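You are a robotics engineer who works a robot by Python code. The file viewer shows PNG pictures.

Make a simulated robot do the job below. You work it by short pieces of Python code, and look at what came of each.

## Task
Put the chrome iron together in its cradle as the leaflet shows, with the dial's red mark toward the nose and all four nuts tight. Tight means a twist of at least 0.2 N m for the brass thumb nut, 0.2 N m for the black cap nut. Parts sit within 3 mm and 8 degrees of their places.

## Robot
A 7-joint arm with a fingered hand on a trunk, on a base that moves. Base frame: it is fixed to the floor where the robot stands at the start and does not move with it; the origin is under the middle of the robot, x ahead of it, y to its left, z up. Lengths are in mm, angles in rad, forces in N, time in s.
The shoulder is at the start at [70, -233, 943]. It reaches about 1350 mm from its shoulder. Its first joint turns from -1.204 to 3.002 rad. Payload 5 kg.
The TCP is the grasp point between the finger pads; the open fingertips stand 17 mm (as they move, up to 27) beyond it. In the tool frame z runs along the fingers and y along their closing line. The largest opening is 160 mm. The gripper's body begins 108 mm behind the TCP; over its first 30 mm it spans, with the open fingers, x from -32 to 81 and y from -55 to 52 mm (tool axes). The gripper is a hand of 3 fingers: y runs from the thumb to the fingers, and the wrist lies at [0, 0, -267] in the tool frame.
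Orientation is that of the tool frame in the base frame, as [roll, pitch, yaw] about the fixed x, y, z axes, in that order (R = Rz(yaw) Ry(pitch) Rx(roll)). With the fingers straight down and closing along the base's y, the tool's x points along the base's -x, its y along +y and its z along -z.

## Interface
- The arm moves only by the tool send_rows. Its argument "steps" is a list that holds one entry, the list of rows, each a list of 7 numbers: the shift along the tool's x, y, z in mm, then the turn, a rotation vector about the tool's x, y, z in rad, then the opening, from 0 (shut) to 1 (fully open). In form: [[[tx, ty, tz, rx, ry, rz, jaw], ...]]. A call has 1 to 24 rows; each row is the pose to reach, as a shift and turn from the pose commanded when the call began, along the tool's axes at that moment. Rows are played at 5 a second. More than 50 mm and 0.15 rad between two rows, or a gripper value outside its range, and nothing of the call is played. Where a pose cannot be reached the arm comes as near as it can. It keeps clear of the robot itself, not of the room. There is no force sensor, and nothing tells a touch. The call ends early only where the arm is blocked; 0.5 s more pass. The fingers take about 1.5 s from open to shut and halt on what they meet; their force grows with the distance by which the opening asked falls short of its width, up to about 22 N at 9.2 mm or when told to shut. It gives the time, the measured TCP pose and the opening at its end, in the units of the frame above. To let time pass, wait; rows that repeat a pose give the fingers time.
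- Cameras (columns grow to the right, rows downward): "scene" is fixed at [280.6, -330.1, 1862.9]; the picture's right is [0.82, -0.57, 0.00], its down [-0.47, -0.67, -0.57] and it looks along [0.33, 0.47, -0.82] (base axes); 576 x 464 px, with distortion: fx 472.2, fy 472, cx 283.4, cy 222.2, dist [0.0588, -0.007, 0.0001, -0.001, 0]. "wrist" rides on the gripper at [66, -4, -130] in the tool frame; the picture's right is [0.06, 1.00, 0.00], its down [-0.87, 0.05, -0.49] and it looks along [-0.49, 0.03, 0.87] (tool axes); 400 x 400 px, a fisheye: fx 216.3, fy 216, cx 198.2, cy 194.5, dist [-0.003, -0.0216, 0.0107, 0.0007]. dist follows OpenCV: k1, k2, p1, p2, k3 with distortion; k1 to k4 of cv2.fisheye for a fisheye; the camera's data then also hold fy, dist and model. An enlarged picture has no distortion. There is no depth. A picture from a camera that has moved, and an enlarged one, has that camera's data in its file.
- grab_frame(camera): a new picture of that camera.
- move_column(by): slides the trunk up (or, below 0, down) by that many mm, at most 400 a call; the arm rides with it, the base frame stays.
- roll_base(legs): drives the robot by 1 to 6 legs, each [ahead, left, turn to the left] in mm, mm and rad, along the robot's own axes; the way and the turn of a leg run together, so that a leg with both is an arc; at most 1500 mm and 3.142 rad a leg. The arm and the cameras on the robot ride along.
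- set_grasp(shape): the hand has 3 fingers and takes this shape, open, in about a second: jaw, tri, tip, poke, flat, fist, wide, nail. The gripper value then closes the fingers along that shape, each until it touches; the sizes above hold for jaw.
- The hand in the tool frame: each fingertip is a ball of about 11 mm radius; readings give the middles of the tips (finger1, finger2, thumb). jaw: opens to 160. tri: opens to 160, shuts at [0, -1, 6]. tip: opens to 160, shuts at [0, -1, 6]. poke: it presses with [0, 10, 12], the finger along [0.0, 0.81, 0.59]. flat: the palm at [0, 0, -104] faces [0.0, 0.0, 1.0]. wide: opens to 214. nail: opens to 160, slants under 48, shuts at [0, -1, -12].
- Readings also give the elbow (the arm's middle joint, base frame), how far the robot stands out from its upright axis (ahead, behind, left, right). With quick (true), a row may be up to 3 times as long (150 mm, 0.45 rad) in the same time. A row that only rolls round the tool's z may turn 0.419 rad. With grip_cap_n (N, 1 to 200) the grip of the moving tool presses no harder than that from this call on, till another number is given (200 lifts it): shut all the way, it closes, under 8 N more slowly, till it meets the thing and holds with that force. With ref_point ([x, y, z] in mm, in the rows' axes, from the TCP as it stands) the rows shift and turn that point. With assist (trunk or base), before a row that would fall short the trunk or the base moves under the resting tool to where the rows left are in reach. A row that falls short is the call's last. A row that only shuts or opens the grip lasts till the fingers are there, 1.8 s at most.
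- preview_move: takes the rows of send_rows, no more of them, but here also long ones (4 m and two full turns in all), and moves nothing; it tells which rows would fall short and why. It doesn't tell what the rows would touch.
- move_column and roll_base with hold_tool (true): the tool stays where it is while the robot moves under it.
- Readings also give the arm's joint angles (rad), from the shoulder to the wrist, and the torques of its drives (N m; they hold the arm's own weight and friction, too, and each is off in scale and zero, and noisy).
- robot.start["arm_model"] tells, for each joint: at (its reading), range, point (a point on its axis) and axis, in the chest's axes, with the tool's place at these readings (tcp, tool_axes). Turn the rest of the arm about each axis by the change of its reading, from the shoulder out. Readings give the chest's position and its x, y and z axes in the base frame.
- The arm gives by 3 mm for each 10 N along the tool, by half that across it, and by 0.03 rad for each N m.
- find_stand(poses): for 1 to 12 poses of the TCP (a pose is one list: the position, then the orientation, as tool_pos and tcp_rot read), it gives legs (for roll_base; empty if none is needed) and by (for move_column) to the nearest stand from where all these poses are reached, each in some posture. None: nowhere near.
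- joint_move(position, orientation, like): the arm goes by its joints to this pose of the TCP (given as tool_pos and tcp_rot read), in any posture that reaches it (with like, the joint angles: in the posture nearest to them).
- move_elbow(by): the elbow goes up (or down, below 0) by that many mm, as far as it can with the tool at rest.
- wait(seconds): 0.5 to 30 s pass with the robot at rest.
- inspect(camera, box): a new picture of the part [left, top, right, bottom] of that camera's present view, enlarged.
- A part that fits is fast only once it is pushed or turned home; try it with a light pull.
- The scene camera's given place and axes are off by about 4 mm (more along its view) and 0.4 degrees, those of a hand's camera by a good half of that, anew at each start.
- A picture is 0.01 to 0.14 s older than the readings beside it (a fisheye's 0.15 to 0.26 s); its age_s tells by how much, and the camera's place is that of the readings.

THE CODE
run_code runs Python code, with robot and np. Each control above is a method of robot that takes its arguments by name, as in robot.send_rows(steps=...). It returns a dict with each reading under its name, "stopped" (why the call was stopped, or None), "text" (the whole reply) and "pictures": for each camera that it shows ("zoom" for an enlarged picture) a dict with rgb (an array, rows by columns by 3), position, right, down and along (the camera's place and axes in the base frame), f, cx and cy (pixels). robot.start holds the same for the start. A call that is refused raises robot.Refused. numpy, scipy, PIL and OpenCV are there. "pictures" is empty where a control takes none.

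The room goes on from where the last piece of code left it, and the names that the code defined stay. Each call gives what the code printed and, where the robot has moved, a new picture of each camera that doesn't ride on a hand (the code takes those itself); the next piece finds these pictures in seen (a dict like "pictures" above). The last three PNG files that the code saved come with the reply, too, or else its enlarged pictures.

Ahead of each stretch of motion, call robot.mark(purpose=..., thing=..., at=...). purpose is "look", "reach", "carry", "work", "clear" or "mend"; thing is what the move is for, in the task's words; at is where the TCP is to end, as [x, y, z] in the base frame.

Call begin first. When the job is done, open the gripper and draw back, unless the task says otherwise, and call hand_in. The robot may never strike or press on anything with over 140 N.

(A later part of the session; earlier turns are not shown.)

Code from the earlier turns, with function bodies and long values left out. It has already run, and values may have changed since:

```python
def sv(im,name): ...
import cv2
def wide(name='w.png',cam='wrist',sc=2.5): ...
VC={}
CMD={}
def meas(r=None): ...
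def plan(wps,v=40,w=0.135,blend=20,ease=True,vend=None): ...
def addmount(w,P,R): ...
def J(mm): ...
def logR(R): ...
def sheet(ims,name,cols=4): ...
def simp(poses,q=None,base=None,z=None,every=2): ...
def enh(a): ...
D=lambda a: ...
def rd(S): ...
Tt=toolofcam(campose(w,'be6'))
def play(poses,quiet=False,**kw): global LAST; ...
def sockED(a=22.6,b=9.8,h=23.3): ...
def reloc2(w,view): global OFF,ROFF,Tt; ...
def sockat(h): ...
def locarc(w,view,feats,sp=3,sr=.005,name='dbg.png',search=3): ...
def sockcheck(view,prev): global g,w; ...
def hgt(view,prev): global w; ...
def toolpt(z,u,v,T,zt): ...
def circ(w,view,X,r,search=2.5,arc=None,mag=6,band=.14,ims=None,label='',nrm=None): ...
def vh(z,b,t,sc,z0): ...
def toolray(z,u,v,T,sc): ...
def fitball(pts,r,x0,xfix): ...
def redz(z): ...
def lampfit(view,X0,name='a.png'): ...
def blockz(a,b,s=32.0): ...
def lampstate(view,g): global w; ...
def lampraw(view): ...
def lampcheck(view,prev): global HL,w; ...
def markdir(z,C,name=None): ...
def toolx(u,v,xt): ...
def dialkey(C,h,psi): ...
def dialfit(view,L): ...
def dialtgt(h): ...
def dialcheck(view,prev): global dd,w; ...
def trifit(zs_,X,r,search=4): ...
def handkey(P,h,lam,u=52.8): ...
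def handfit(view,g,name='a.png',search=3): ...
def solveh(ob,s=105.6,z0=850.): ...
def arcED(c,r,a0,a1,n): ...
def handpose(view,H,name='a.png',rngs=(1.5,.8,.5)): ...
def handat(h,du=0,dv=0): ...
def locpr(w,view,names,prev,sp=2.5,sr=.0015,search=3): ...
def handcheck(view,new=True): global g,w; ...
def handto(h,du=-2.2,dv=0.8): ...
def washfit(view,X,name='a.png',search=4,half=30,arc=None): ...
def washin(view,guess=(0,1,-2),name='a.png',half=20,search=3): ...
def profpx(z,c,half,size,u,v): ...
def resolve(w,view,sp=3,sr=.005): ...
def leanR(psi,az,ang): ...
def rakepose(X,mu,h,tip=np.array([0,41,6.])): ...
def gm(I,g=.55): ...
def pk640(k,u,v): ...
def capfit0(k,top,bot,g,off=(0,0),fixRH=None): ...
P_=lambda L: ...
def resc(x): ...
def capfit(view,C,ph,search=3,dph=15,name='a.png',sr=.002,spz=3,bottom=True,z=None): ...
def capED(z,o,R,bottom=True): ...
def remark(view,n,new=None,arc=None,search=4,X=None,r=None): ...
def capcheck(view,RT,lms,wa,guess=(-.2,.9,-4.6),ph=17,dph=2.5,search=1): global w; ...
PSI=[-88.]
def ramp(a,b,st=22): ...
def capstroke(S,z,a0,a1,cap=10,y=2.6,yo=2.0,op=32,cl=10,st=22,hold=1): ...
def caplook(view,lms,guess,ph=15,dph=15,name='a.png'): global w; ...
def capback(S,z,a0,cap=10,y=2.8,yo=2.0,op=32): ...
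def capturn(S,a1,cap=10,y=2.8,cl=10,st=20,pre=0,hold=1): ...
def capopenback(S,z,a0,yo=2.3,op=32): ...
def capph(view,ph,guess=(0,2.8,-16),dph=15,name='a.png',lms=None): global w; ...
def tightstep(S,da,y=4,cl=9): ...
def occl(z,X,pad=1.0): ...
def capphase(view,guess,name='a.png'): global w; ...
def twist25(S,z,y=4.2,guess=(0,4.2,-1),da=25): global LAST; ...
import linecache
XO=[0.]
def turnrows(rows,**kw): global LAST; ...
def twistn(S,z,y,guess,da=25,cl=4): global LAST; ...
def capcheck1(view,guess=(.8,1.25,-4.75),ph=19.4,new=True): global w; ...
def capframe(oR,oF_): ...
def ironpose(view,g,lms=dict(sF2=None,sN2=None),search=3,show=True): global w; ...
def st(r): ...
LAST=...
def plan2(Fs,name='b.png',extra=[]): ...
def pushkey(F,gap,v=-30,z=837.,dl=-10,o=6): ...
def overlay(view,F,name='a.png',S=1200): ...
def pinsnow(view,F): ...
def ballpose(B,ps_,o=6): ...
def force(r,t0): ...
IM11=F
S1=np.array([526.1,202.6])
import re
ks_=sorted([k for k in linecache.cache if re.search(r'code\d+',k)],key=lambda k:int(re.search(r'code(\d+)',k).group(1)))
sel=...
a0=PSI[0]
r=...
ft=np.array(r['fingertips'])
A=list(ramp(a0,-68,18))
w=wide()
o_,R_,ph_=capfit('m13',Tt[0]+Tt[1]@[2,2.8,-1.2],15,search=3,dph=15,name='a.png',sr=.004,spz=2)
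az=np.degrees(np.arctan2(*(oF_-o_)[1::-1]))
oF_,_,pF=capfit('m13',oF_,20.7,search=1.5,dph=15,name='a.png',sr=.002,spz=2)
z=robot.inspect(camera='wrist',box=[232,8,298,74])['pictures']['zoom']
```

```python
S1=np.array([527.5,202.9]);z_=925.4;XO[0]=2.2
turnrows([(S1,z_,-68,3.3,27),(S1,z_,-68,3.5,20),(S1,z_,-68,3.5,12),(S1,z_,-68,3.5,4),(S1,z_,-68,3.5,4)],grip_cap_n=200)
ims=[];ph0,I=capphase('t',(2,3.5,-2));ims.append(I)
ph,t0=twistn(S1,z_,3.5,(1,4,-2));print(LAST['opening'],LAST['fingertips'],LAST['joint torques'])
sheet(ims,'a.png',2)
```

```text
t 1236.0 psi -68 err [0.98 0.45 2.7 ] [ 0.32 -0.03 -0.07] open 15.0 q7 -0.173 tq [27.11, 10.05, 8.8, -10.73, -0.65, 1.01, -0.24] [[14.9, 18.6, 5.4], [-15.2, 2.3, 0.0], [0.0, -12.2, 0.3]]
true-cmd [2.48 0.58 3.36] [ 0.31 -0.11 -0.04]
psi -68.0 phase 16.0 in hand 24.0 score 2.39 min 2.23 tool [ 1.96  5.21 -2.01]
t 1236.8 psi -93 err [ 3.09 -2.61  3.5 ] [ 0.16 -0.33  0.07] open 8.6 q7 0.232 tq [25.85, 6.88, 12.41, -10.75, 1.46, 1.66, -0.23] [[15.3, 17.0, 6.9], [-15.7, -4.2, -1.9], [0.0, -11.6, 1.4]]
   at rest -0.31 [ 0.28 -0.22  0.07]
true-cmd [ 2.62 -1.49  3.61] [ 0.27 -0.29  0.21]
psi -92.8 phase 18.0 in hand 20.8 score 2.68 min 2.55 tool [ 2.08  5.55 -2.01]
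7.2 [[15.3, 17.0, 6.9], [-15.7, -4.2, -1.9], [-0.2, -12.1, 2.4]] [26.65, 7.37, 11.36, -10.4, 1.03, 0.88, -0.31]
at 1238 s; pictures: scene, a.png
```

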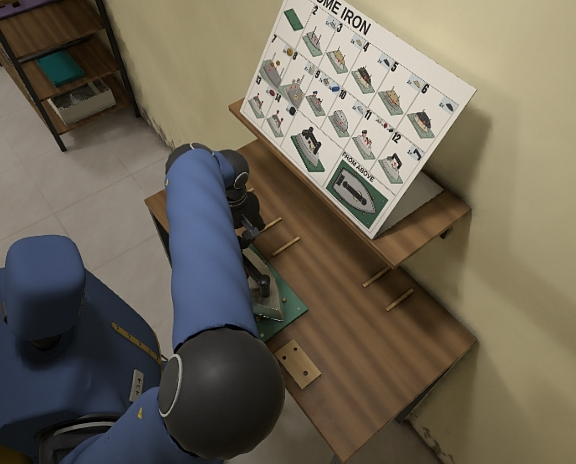

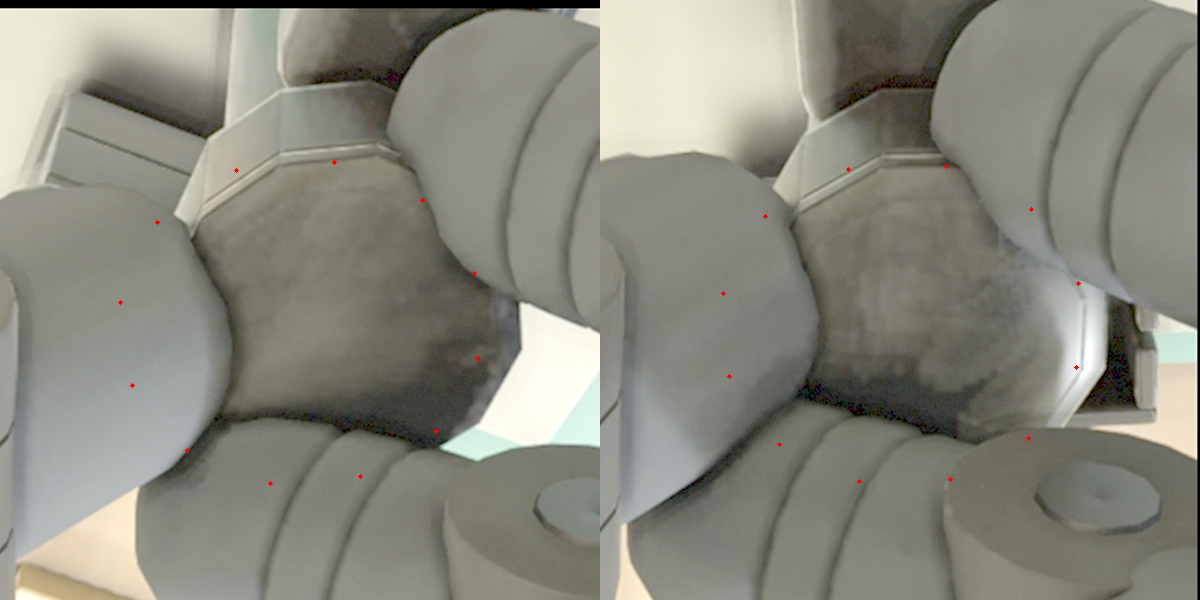

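```python
z_=925.0;ims=[]
for i in range(2):
    r=tightstep(S1,12,y=3.5,cl=4)
    ph,I=capphase('t',(2.5,5.5,0.5));ims.append(I)
sheet(ims,'a.png',2)
```

```text
t 1239.0 psi -105 err [ 1.25 -2.12  4.6 ] [ 0.21 -0.09  0.15] open 3.5 q7 0.431 tq [24.58, 7.72, 10.33, -10.1, 0.92, 0.27, -0.16] [[15.3, 17.2, 7.8], [-14.7, -3.8, -1.3], [0.8, -14.4, 5.0]]
true-cmd [ 1.6  -0.68  3.81] [ 0.27 -0.03  0.09]
psi -104.9 phase 23.0 in hand 7.9 score 3.35 min 2.87 tool [1.84 6.92 0.5 ]
t 1240.2 psi -117 err [ 1.98 -0.87  3.8 ] [0.4  0.16 0.17] open 4.9 q7 0.628 tq [26.97, 7.67, 8.89, -8.33, -0.18, 0.82, -0.19] [[14.5, 18.6, 7.6], [-15.4, -3.1, -1.3], [-0.5, -15.6, 3.3]]
true-cmd [ 2.43 -1.41  2.38] [0.41 0.12 0.36]
psi -116.6 phase 12.0 in hand 8.6 score 3.48 min 2.91 tool [2.41 7.11 0.51]
at 1240 s; pictures: scene, a.png
```

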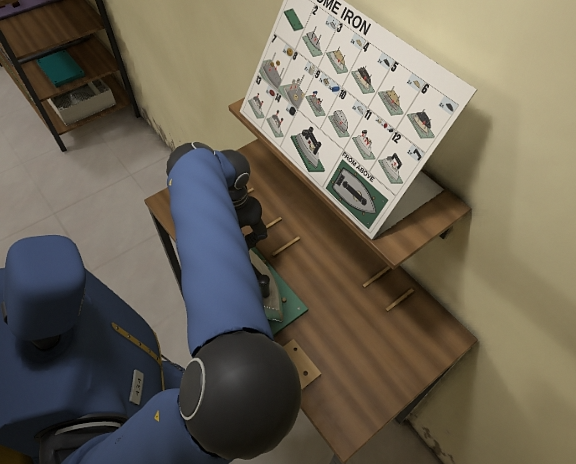

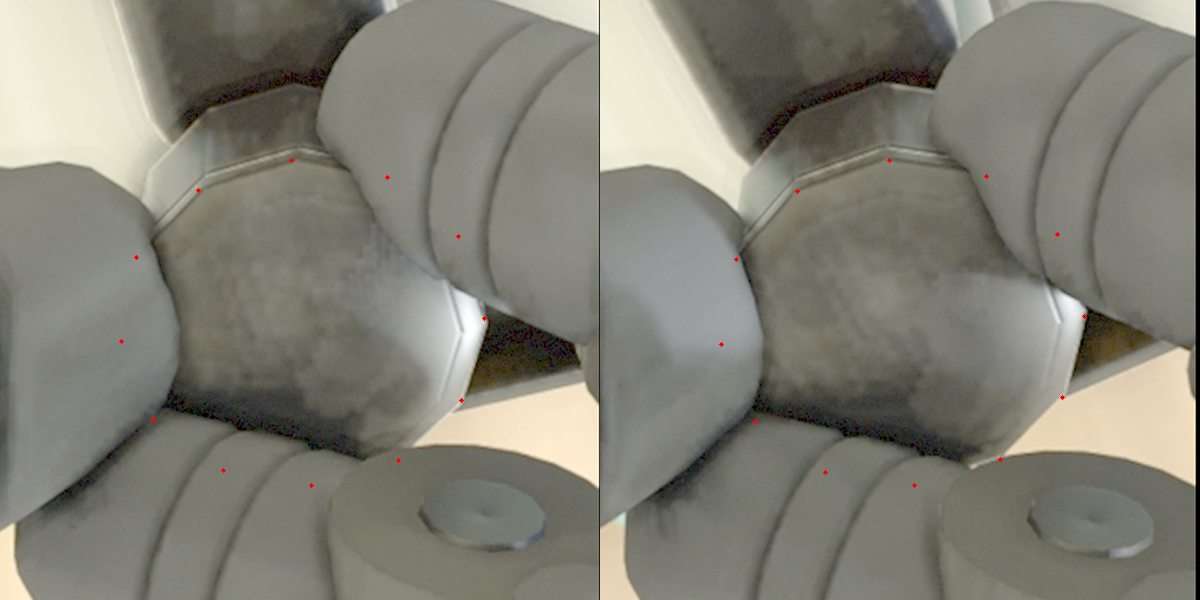

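```python
ims=[];inh=8.6
def inhand_(guess):
    ph,I=capphase('t',guess);ims.append(I);return (ph-np.degrees(np.arctan2(Tt[1][1,0],Tt[1][0,0])))%30
for i in range(5):
    a=PSI[0];S_=S1+[-0.2*(i+1),-0.1*(i+1)]
    r=turnrows([(S_,925.3,a-d,3.5,4) for d in (8,18,24,24,24)])
    h=inhand_((2.3,6.5,0.5));lag=(h-inh+4)%30-4;inh=h;print('   lag',round(lag,1))
    if lag>6 or r['joint torques'][6]>0.0: break
sheet(ims,'a.png',3)
```

```text
t 1241.7 psi -141 err [ 1.19 -2.36  4.1 ] [ 0.3  -0.05  0.68] open 5.7 q7 1.026 tq [26.91, 7.94, 8.32, -9.04, -0.6, 0.73, 0.0] [[14.5, 18.6, 7.6], [-15.2, -0.6, 0.2], [-0.3, -13.9, 3.9]]
true-cmd [ 1.46 -1.26  3.6 ] [0.34 0.08 0.63]
psi -140.4 phase 3.0 in hand 23.4 score 3.72 min 3.00 tool [3.3  6.55 0.5 ]
   lag 14.8
at 1242 s; pictures: scene, a.png
```

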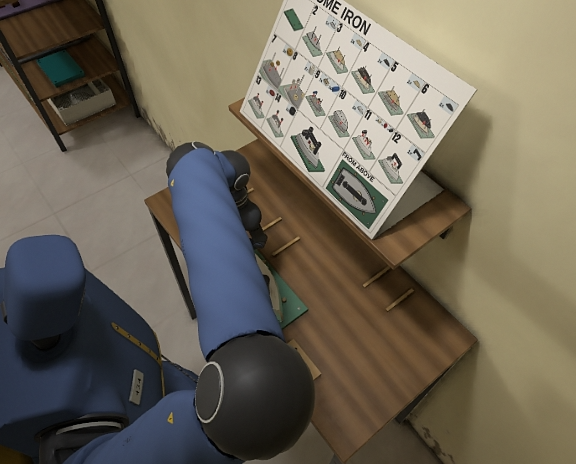

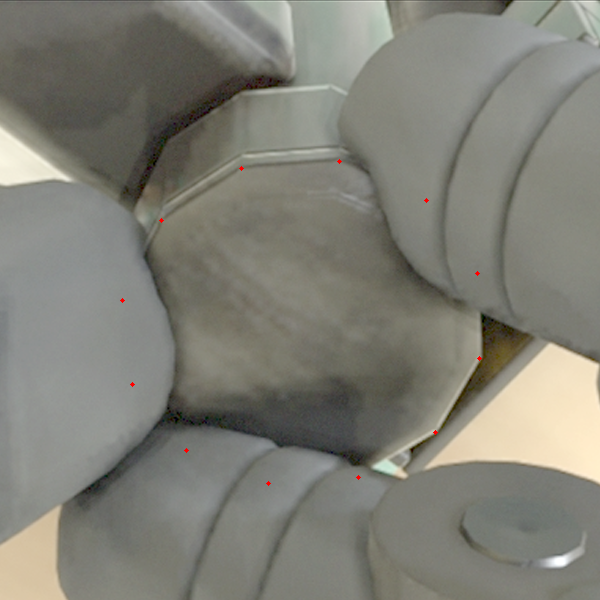

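```python
ims=[];a=PSI[0]
r=turnrows([(S_,925.0,a,3.5,0)]+[(S_,925.0,a-d,3.5,0) for d in (5,11,14,14,14)])
h=inhand_((3,6.5,0.5));lag=(h-inh+4)%30-4;inh=h;print('   lag',round(lag,1))
tq=[robot.wait(seconds=0.5)['joint torques'][6] for i in range(2)];print(tq)
sheet(ims,'a.png',1)
```

```text
t 1243.2 psi -155 err [ 0.53 -3.06  3.3 ] [0.39 0.06 0.7 ] open 3.5 q7 1.264 tq [27.84, 5.59, 12.27, -12.34, 1.47, -0.35, -0.02] [[15.5, 17.2, 7.9], [-15.5, -4.9, -2.2], [-0.4, -12.1, 4.1]]
true-cmd [ 0.47 -2.64  2.48] [0.26 0.17 0.77]
psi -154.2 phase 26.0 in hand 0.2 score 3.19 min 2.81 tool [2.03 7.59 0.51]
   lag 6.9
[0.14, 0.27]
at 1244 s; pictures: scene, a.png
```

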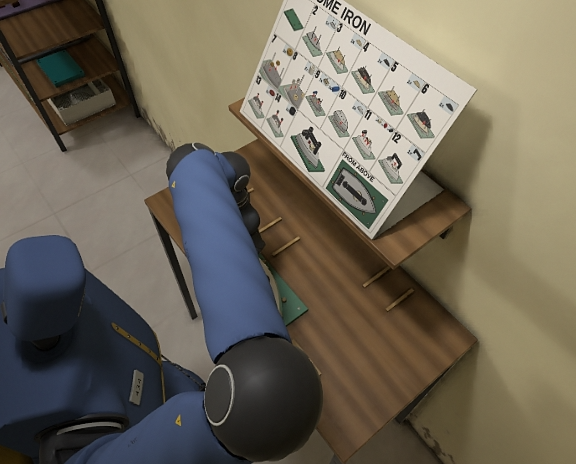

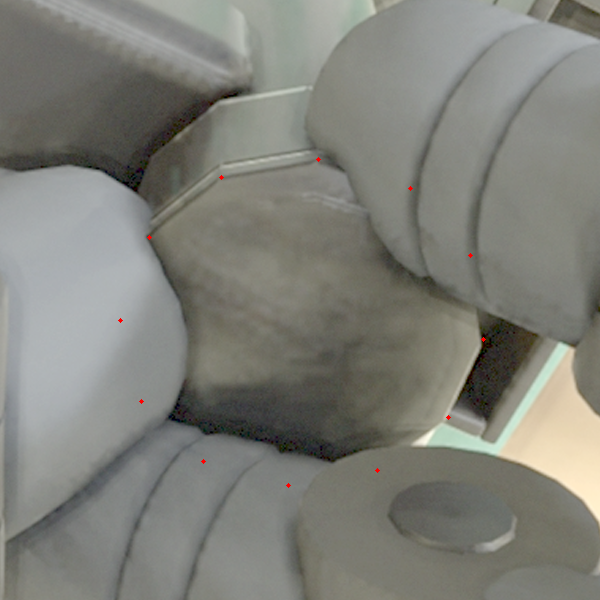

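```python
ims=[]
for i in range(2):
    LAST=robot.wait(seconds=0.5);st(LAST);print(np.degrees(logR(meas()[1]@CMD['R'].T)))
h=inhand_((2,7.5,0.5))
sv(ims[0],'a.png');sv(gm(cv2.resize(w['rgb'],(1000,1000),interpolation=cv2.INTER_CUBIC),.6),'w.png')
```

```text
open 3.5 err [ 0.5 -3.1  3.3] [[15.5, 17.2, 7.9], [-15.5, -4.9, -2.2], [-0.4, -12.1, 4.1]] [27.35, 6.0, 12.15, -12.26, 1.49, -0.41, 0.21]
[0.27 0.19 0.65]
open 3.5 err [ 0.5 -3.1  3.3] [[15.5, 17.2, 7.9], [-15.5, -4.9, -2.2], [-0.4, -12.1, 4.1]] [28.0, 5.21, 12.1, -12.56, 1.47, -0.32, 0.14]
[0.27 0.19 0.65]
true-cmd [ 0.46 -2.59  2.48] [0.22 0.15 0.71]
psi -154.3 phase 25.0 in hand 29.3 score 3.29 min 2.80 tool [2.  7.5 0.5]
at 1245 s; pictures: scene, a.png, w.png
```

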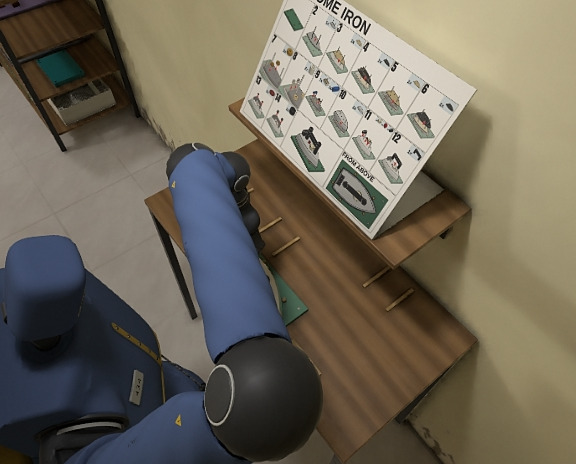

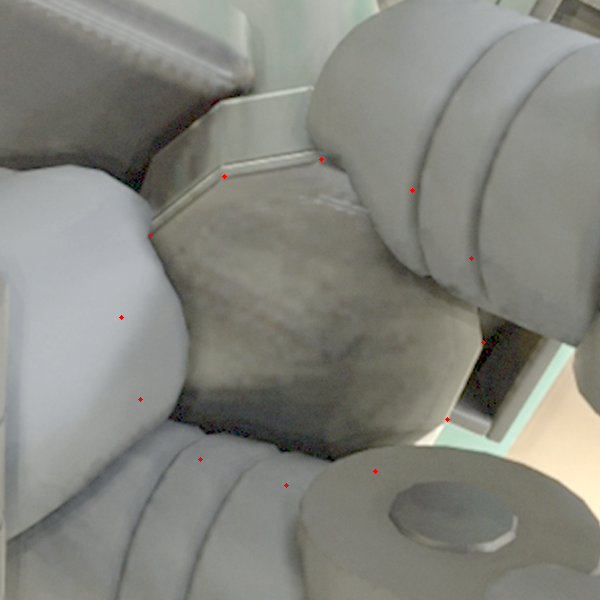

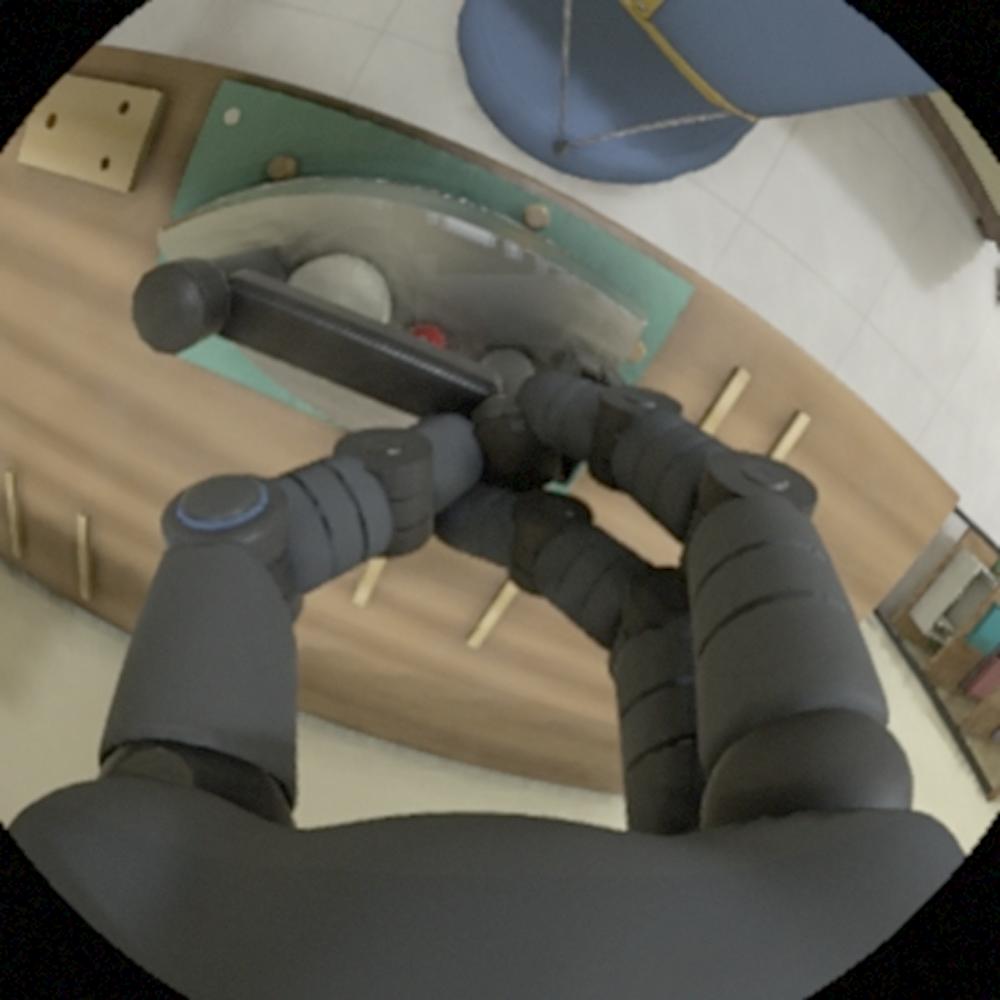

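```python
ims=[];a=PSI[0];inh=h
r=turnrows([(S_,925.0,a-d,3.5,0) for d in (3,7,9,9,9)])
h=inhand_((2,7.5,0.5));lag=(h-inh+4)%30-4;inh=h;print('   lag',round(lag,1))
for i in range(2):
    LAST=robot.wait(seconds=0.5);st(LAST);print(np.degrees(logR(meas()[1]@CMD['R'].T)))
sheet(ims,'a.png',1)
```

```text
t 1246.3 psi -164 err [-1.48 -7.44  3.2 ] [0.09 0.44 0.53] open 1.1 q7 1.414 tq [27.97, 3.88, 13.0, -21.34, 3.58, -4.38, -0.06] [[15.2, 8.3, 4.2], [-15.0, -8.4, -3.2], [-0.2, -9.3, 1.8]]
true-cmd [-1.76 -7.31  3.4 ] [0.03 0.48 0.38]
psi -163.6 phase 20.0 in hand 3.6 score 2.66 min 2.37 tool [3.99 6.42 0.51]
   lag 4.3
open 0.3 err [-1.6 -7.3  3.3] [[15.2, 6.9, 4.7], [-15.0, -8.4, -3.2], [-0.2, -9.3, 1.8]] [27.63, 4.12, 12.71, -20.49, 3.75, -4.35, -0.13]
[0.22 0.6  0.3 ]
open 0.3 err [-1.6 -7.3  3.4] [[15.2, 6.9, 4.7], [-15.0, -8.4, -3.2], [-0.2, -9.3, 1.8]] [28.1, 3.75, 12.57, -20.68, 3.74, -4.46, -0.08]
[0.22 0.6  0.3 ]
at 1247 s; pictures: scene, a.png
```

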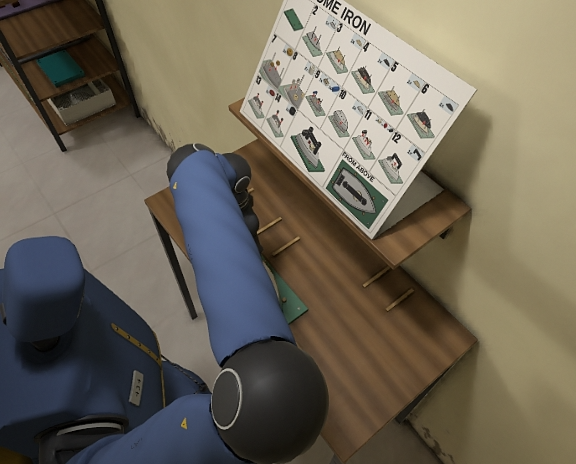

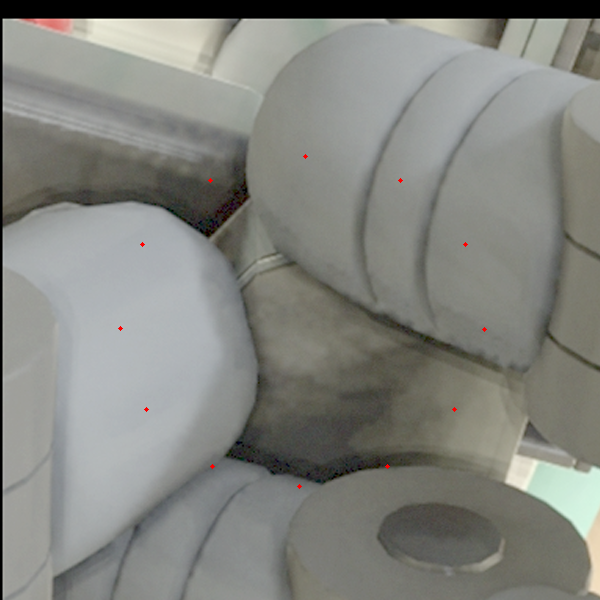

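```python
robot.mark(purpose='mend',thing='rear black cap nut',at=[526.,191.,940.])
a=PSI[0];tqb=np.array([28.6,10.3,11.2,-14.7,0.05,0.0,-0.175])
r=turnrows([(S_,z,a,y,0) for z,y in ((925.6,5),(926.6,7),(927.6,9),(928.3,10.5),(928.3,10.5),(928.3,10.5))])
print('force on hand (tool)',CMD['R'].T@force(r,tqb))
w=wide();sv(gm(cv2.resize(w['rgb'],(1000,1000),interpolation=cv2.INTER_CUBIC),.6),'w.png')
z=robot.inspect(camera='wrist',box=[160,135,260,235])['pictures']['zoom'];sv(cv2.resize(gm(enh(z['rgb']),.6),(800,800),interpolation=cv2.INTER_CUBIC),'b.png')
```

```text
t 1248.6 psi -164 err [-1.51 -2.81  0.4 ] [0.23 0.78 0.42] open 0.1 q7 1.405 tq [29.31, 8.29, 11.31, -19.5, 1.77, -3.87, -0.04] [[14.8, 7.8, 5.5], [-14.8, -6.4, -1.8], [0.7, -6.0, 1.9]]
force on hand (tool) [12.27 -4.83 -1.11]
at 1249 s; pictures: scene, w.png, b.png
```

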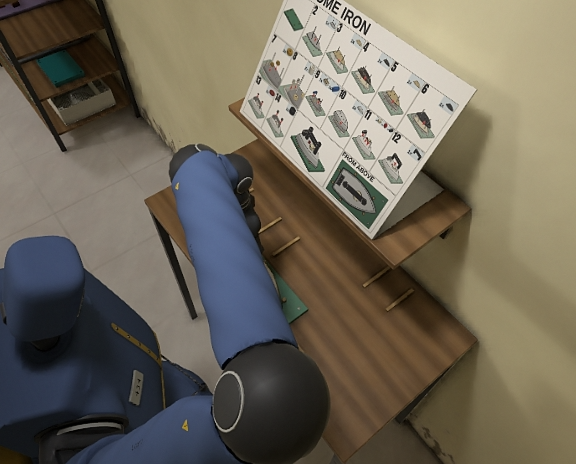

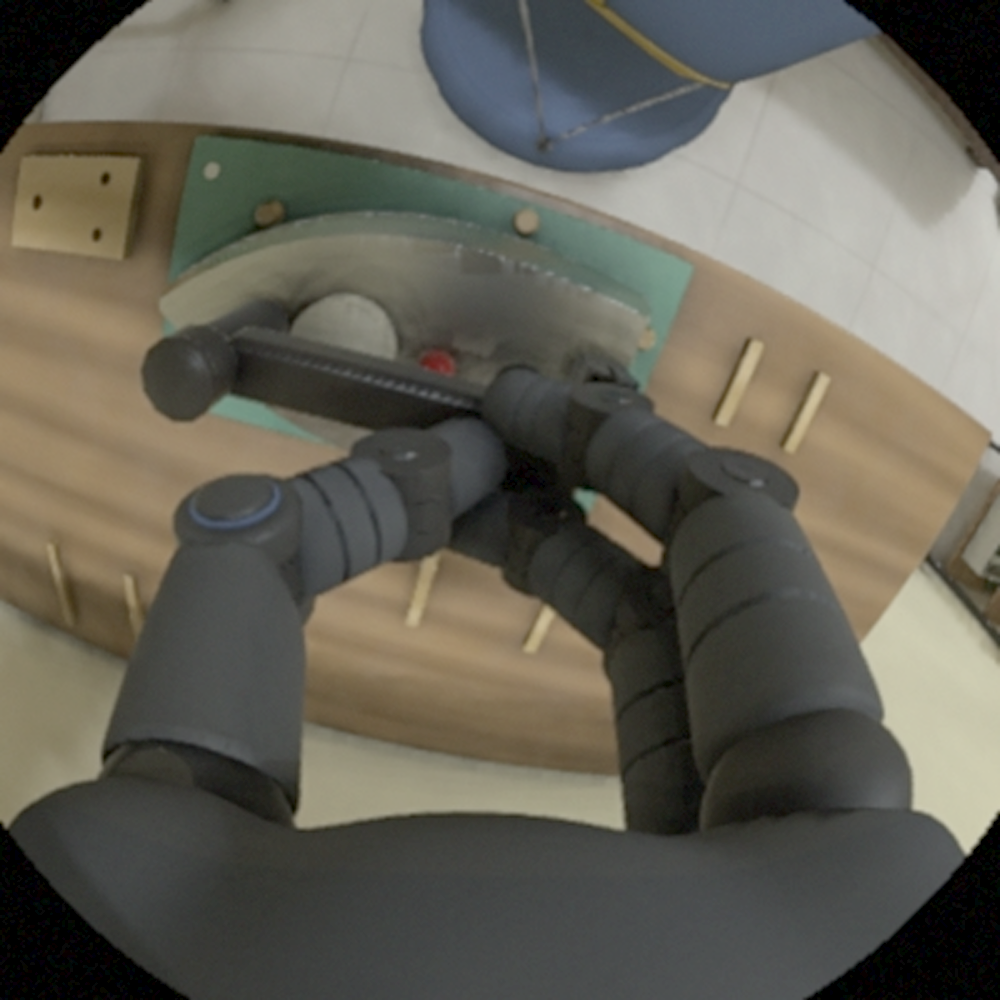

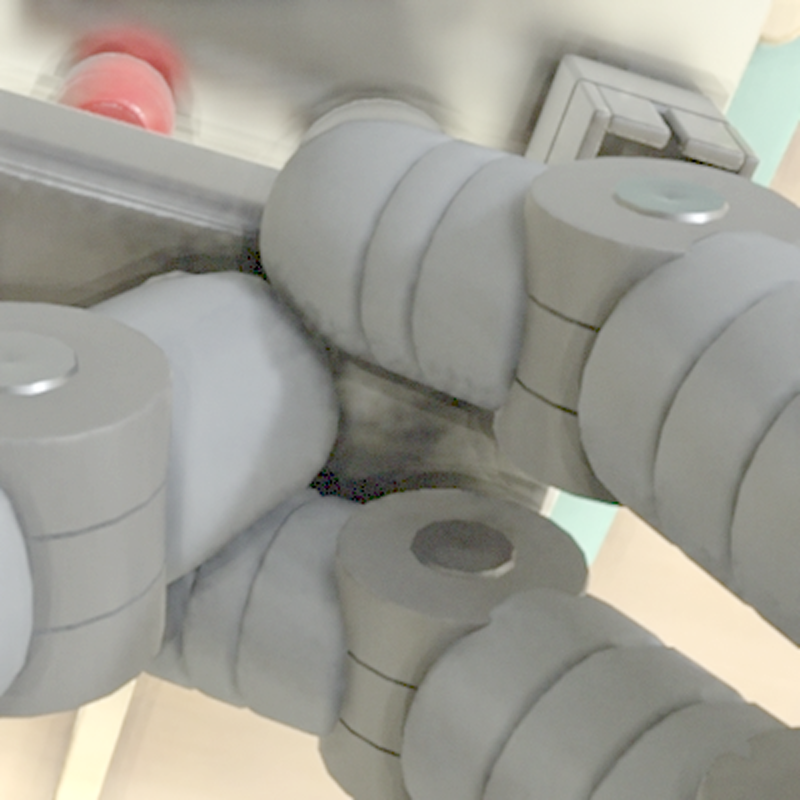

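```python
a=PSI[0]
r=turnrows([(S_,z,a,y,0,x) for z,y,x in ((928.8,11,1),(929.8,11.5,-0.5),(931.2,12,-1.8),(932.8,12,-2.5),(934.4,12,-2.8),(934.4,12,-2.8),(934.4,12,-2.8))])
print('force on hand (tool)',CMD['R'].T@force(r,tqb))
w=wide();sv(gm(cv2.resize(w['rgb'],(1000,1000),interpolation=cv2.INTER_CUBIC),.6),'w.png')
VC['m14']=VC['m11'].copy();reloc2(w,'m14');overlay('m14',IM11,'b.png')
```

```text
t 1250.2 psi -164 err [ 1.98 -2.99  1.5 ] [0.15 0.22 0.25] open 0.1 q7 1.405 tq [30.06, 8.43, 12.24, -13.11, 0.47, 0.1, -0.23] [[15.6, -0.8, 3.3], [-14.3, -3.6, 2.6], [-0.2, -3.2, 3.4]]
force on hand (tool) [-3.11 -2.86 -0.25]
true-cmd [-1.95 -0.09  2.23] [-0.01  0.15 -0.55]
at 1250 s; pictures: scene, w.png, b.png
```

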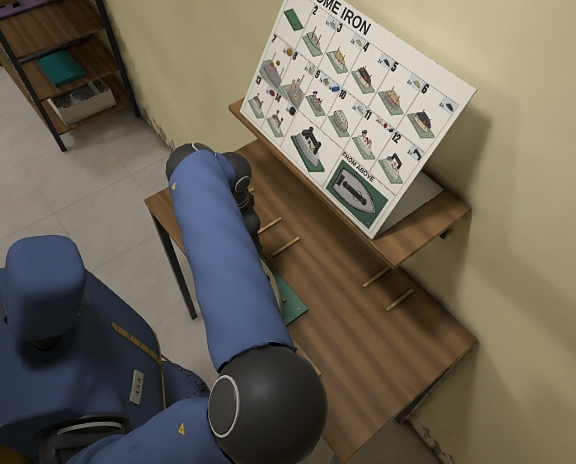

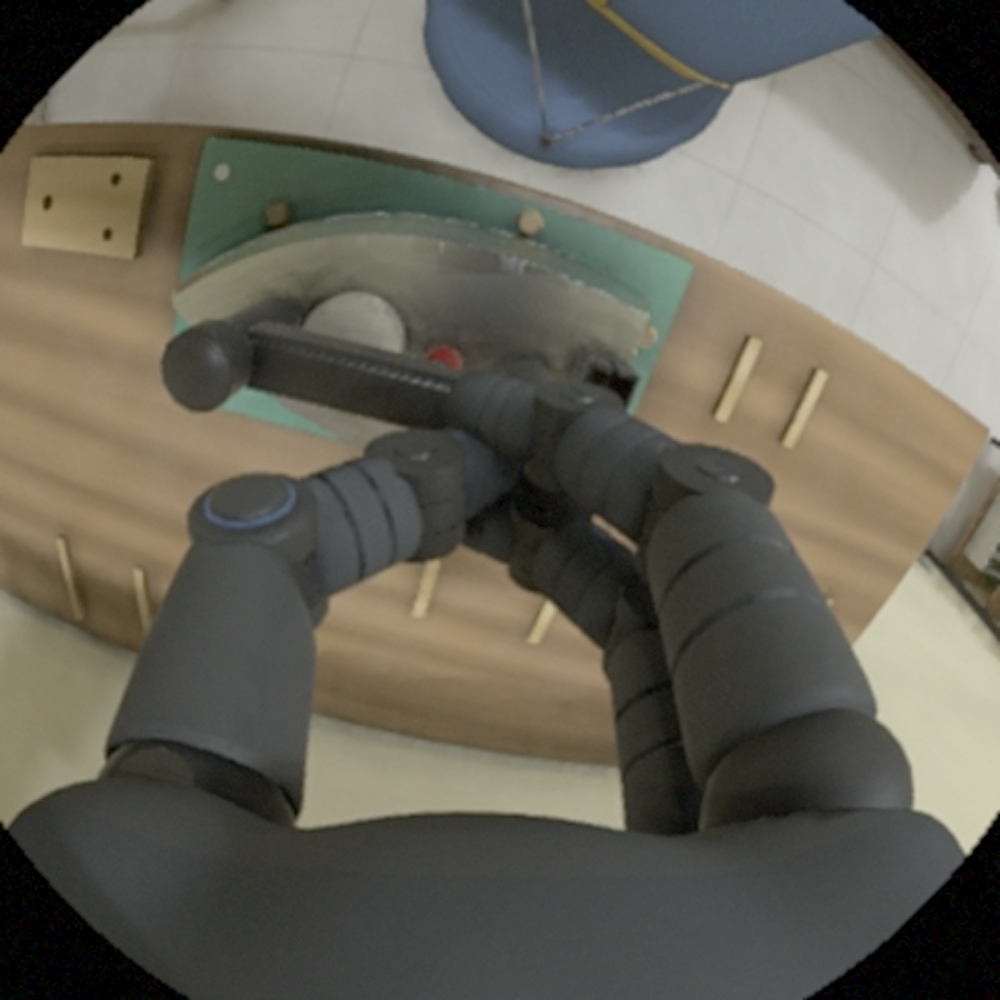

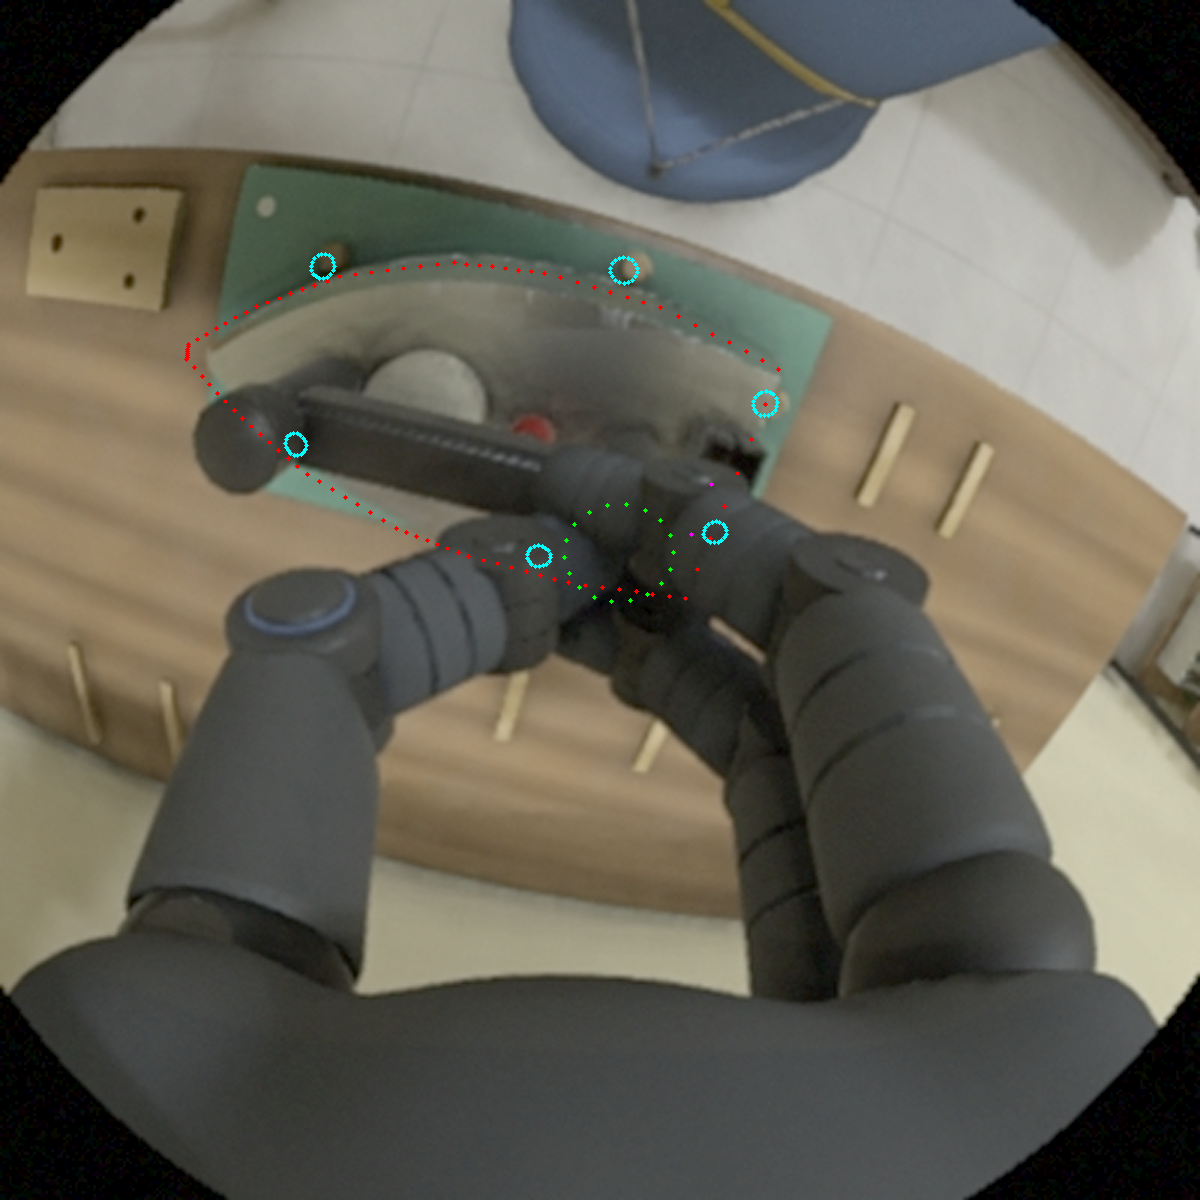

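```python
z=robot.inspect(camera='wrist',box=[108,100,192,184])['pictures']['zoom'];sv(cv2.resize(gm(enh(z['rgb']),.7),(900,900),interpolation=cv2.INTER_CUBIC),'a.png')
z=robot.inspect(camera='wrist',box=[170,90,280,200])['pictures']['zoom'];sv(cv2.resize(gm(enh(z['rgb']),.7),(900,900),interpolation=cv2.INTER_CUBIC),'b.png')
```

```text
at 1253 s; pictures: a.png, b.png
```

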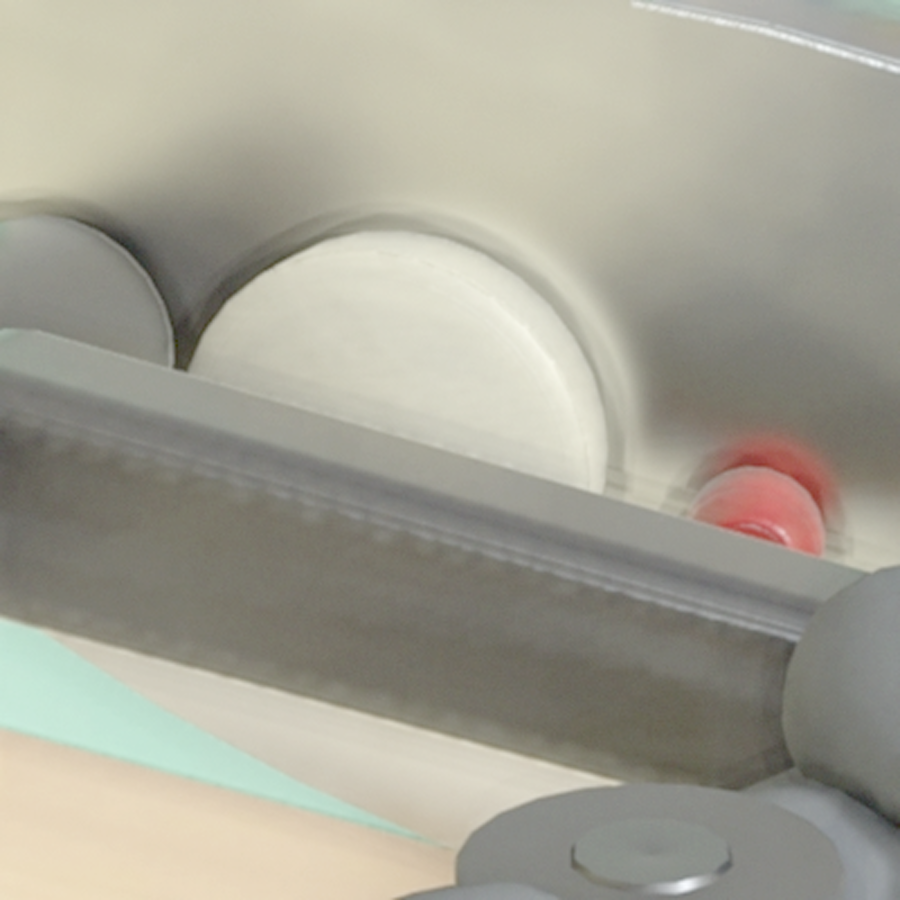

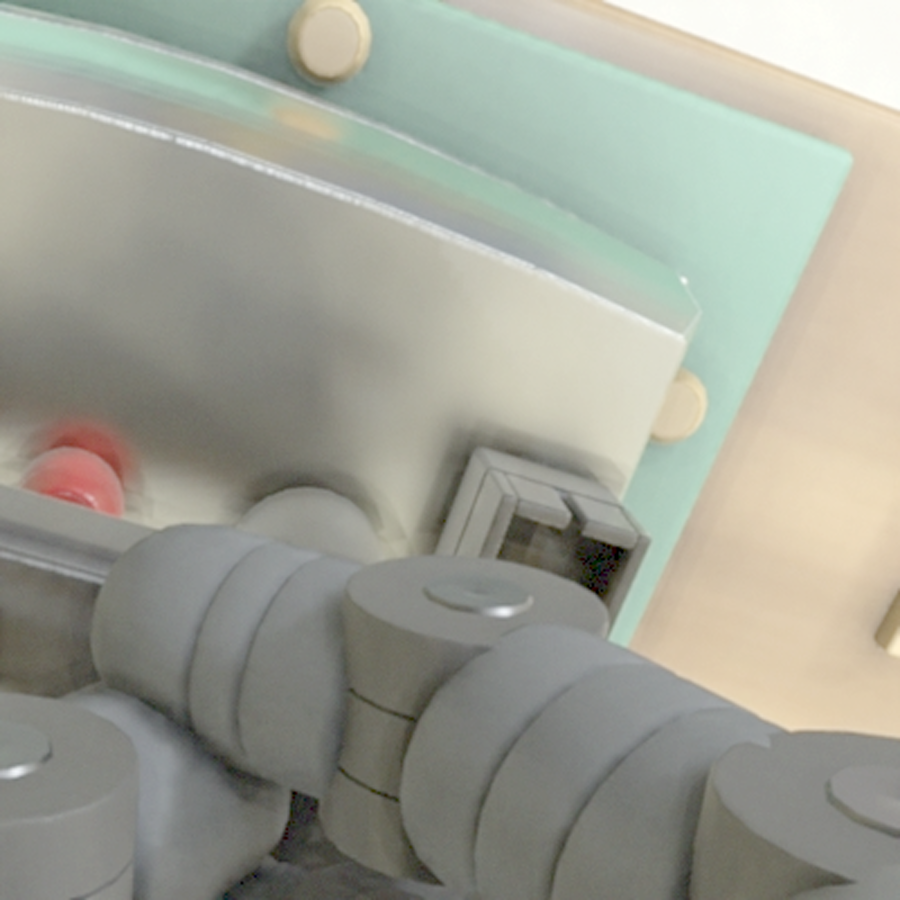

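```python
robot.mark(purpose='reach',thing='front black cap nut',at=[531.,95.,926.])
p0=CMD['p'].copy();R0=CMD['R'];CMD['jaw']=0.
ps=[(p0+[0,0,4],R0,0.),(p0+[0,-2,10],R0,0.)]
sv0=dict(CMD);CMD.update(p=ps[-1][0])
ps+=plan([(np.array([528,160,950.]),D(-88),J(38))],v=20,w=.14)
CMD.update(sv0)
simp(ps,None,None,None,0)
r=play(ps+[ps[-1]]*2);st(r)
F,out=ironpose('m15',IM11,search=3)
o_,R_,ph_=capfit('m15',out[0][0],15,search=1.5,dph=15,name='a.png',sr=.004,spz=2)
oF_,_,pF=capfit('m15',out[1][0],15,search=1.5,dph=15,name='b.png',sr=.004,spz=2)
az=np.degrees(np.arctan2(*(oF_-o_)[1::-1]));print('az',az,'rel phases',(ph_-az)%30,(pF-az)%30)
```

```text
worst {'shelf': 91, 'wall': 260, 'rods': 65, 'table': 176, 'back': 344, 'cover': 118, 'm': 32}
t 1256.0 pos [529.0, 158.2, 950.7] rot [3.136, 0.005, -1.53] open 36.9 stopped None
  q [ 2.65  0.2  -1.76  2.06 -0.98  0.93  0.06] elbow [277.0, -220.7, 1388.9] base [76.7, 188.7, -0.376] chest z 899.6 shelf: 248.0 155.0 135.0
  err [ 1.  -1.8  0.7] [0.27 0.33 0.34] {'shelf': 90, 'wall': 257, 'rods': 93, 'table': 189, 'back': 344, 'cover': 133}
open 36.9 err [ 1.  -1.8  0.7] [[15.6, 29.4, 6.0], [-14.6, 28.8, 6.8], [0.1, -31.5, 4.8]] [28.87, 7.66, 10.07, -15.31, 0.0, 0.05, -0.2]
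loc ['sF2', 'sN2'] res [0.2 0.2] corr [-2.05 -1.3  -0.49] [-0.05  0.02 -0.52] sd [1.47 1.06 0.99]
true-cmd [ 0.83 -3.51 -0.02] [ 0.3   0.28 -0.11]
edges 43 inl 37 circ [] sd [0.05 0.22 0.23] [0.79 0.38 0.87]
cap top [527.97 201.14 928.06] in tool [-44.53  -0.72  22.15] bottom [527.9  200.99 912.14] phase 21.6 tilt [0.26 0.55]
edges 44 inl 44 circ [] sd [0.03 0.03 0.22] [1.11 1.11 0.64]
cap top [531.91  96.06 928.53] in tool [60.62 -1.19 21.12] bottom [531.86  96.07 912.61] phase 29.3 tilt [ 0.19 -0.06]
iron: rear [527.97 201.14 928.06] front [531.91  96.06 928.53] dist 105.16 az -87.86 phases 19.5 27.2 TCP in iron [44.75 -0.82 21.72]
edges 37 inl 36 circ [] sd [0.04 0.17 0.23] [0.22 0.2  0.85]
cap top [527.99 201.28 927.68] in tool [-44.67  -0.74  22.54] bottom [527.99 201.27 911.76] phase 22.5 tilt [-0.01  0.03]
edges 45 inl 45 circ [] sd [0.03 0.02 0.21] [0.23 0.23 0.64]
cap top [531.94  96.05 928.57] in tool [60.62 -1.22 21.08] bottom [531.94  96.05 912.65] phase 28.9 tilt [ 0.01 -0.  ]
az -87.8486259225744 rel phases 20.328416027675956 26.755012375546514
at 1256 s; pictures: scene, w.png, a.png, b.png
```

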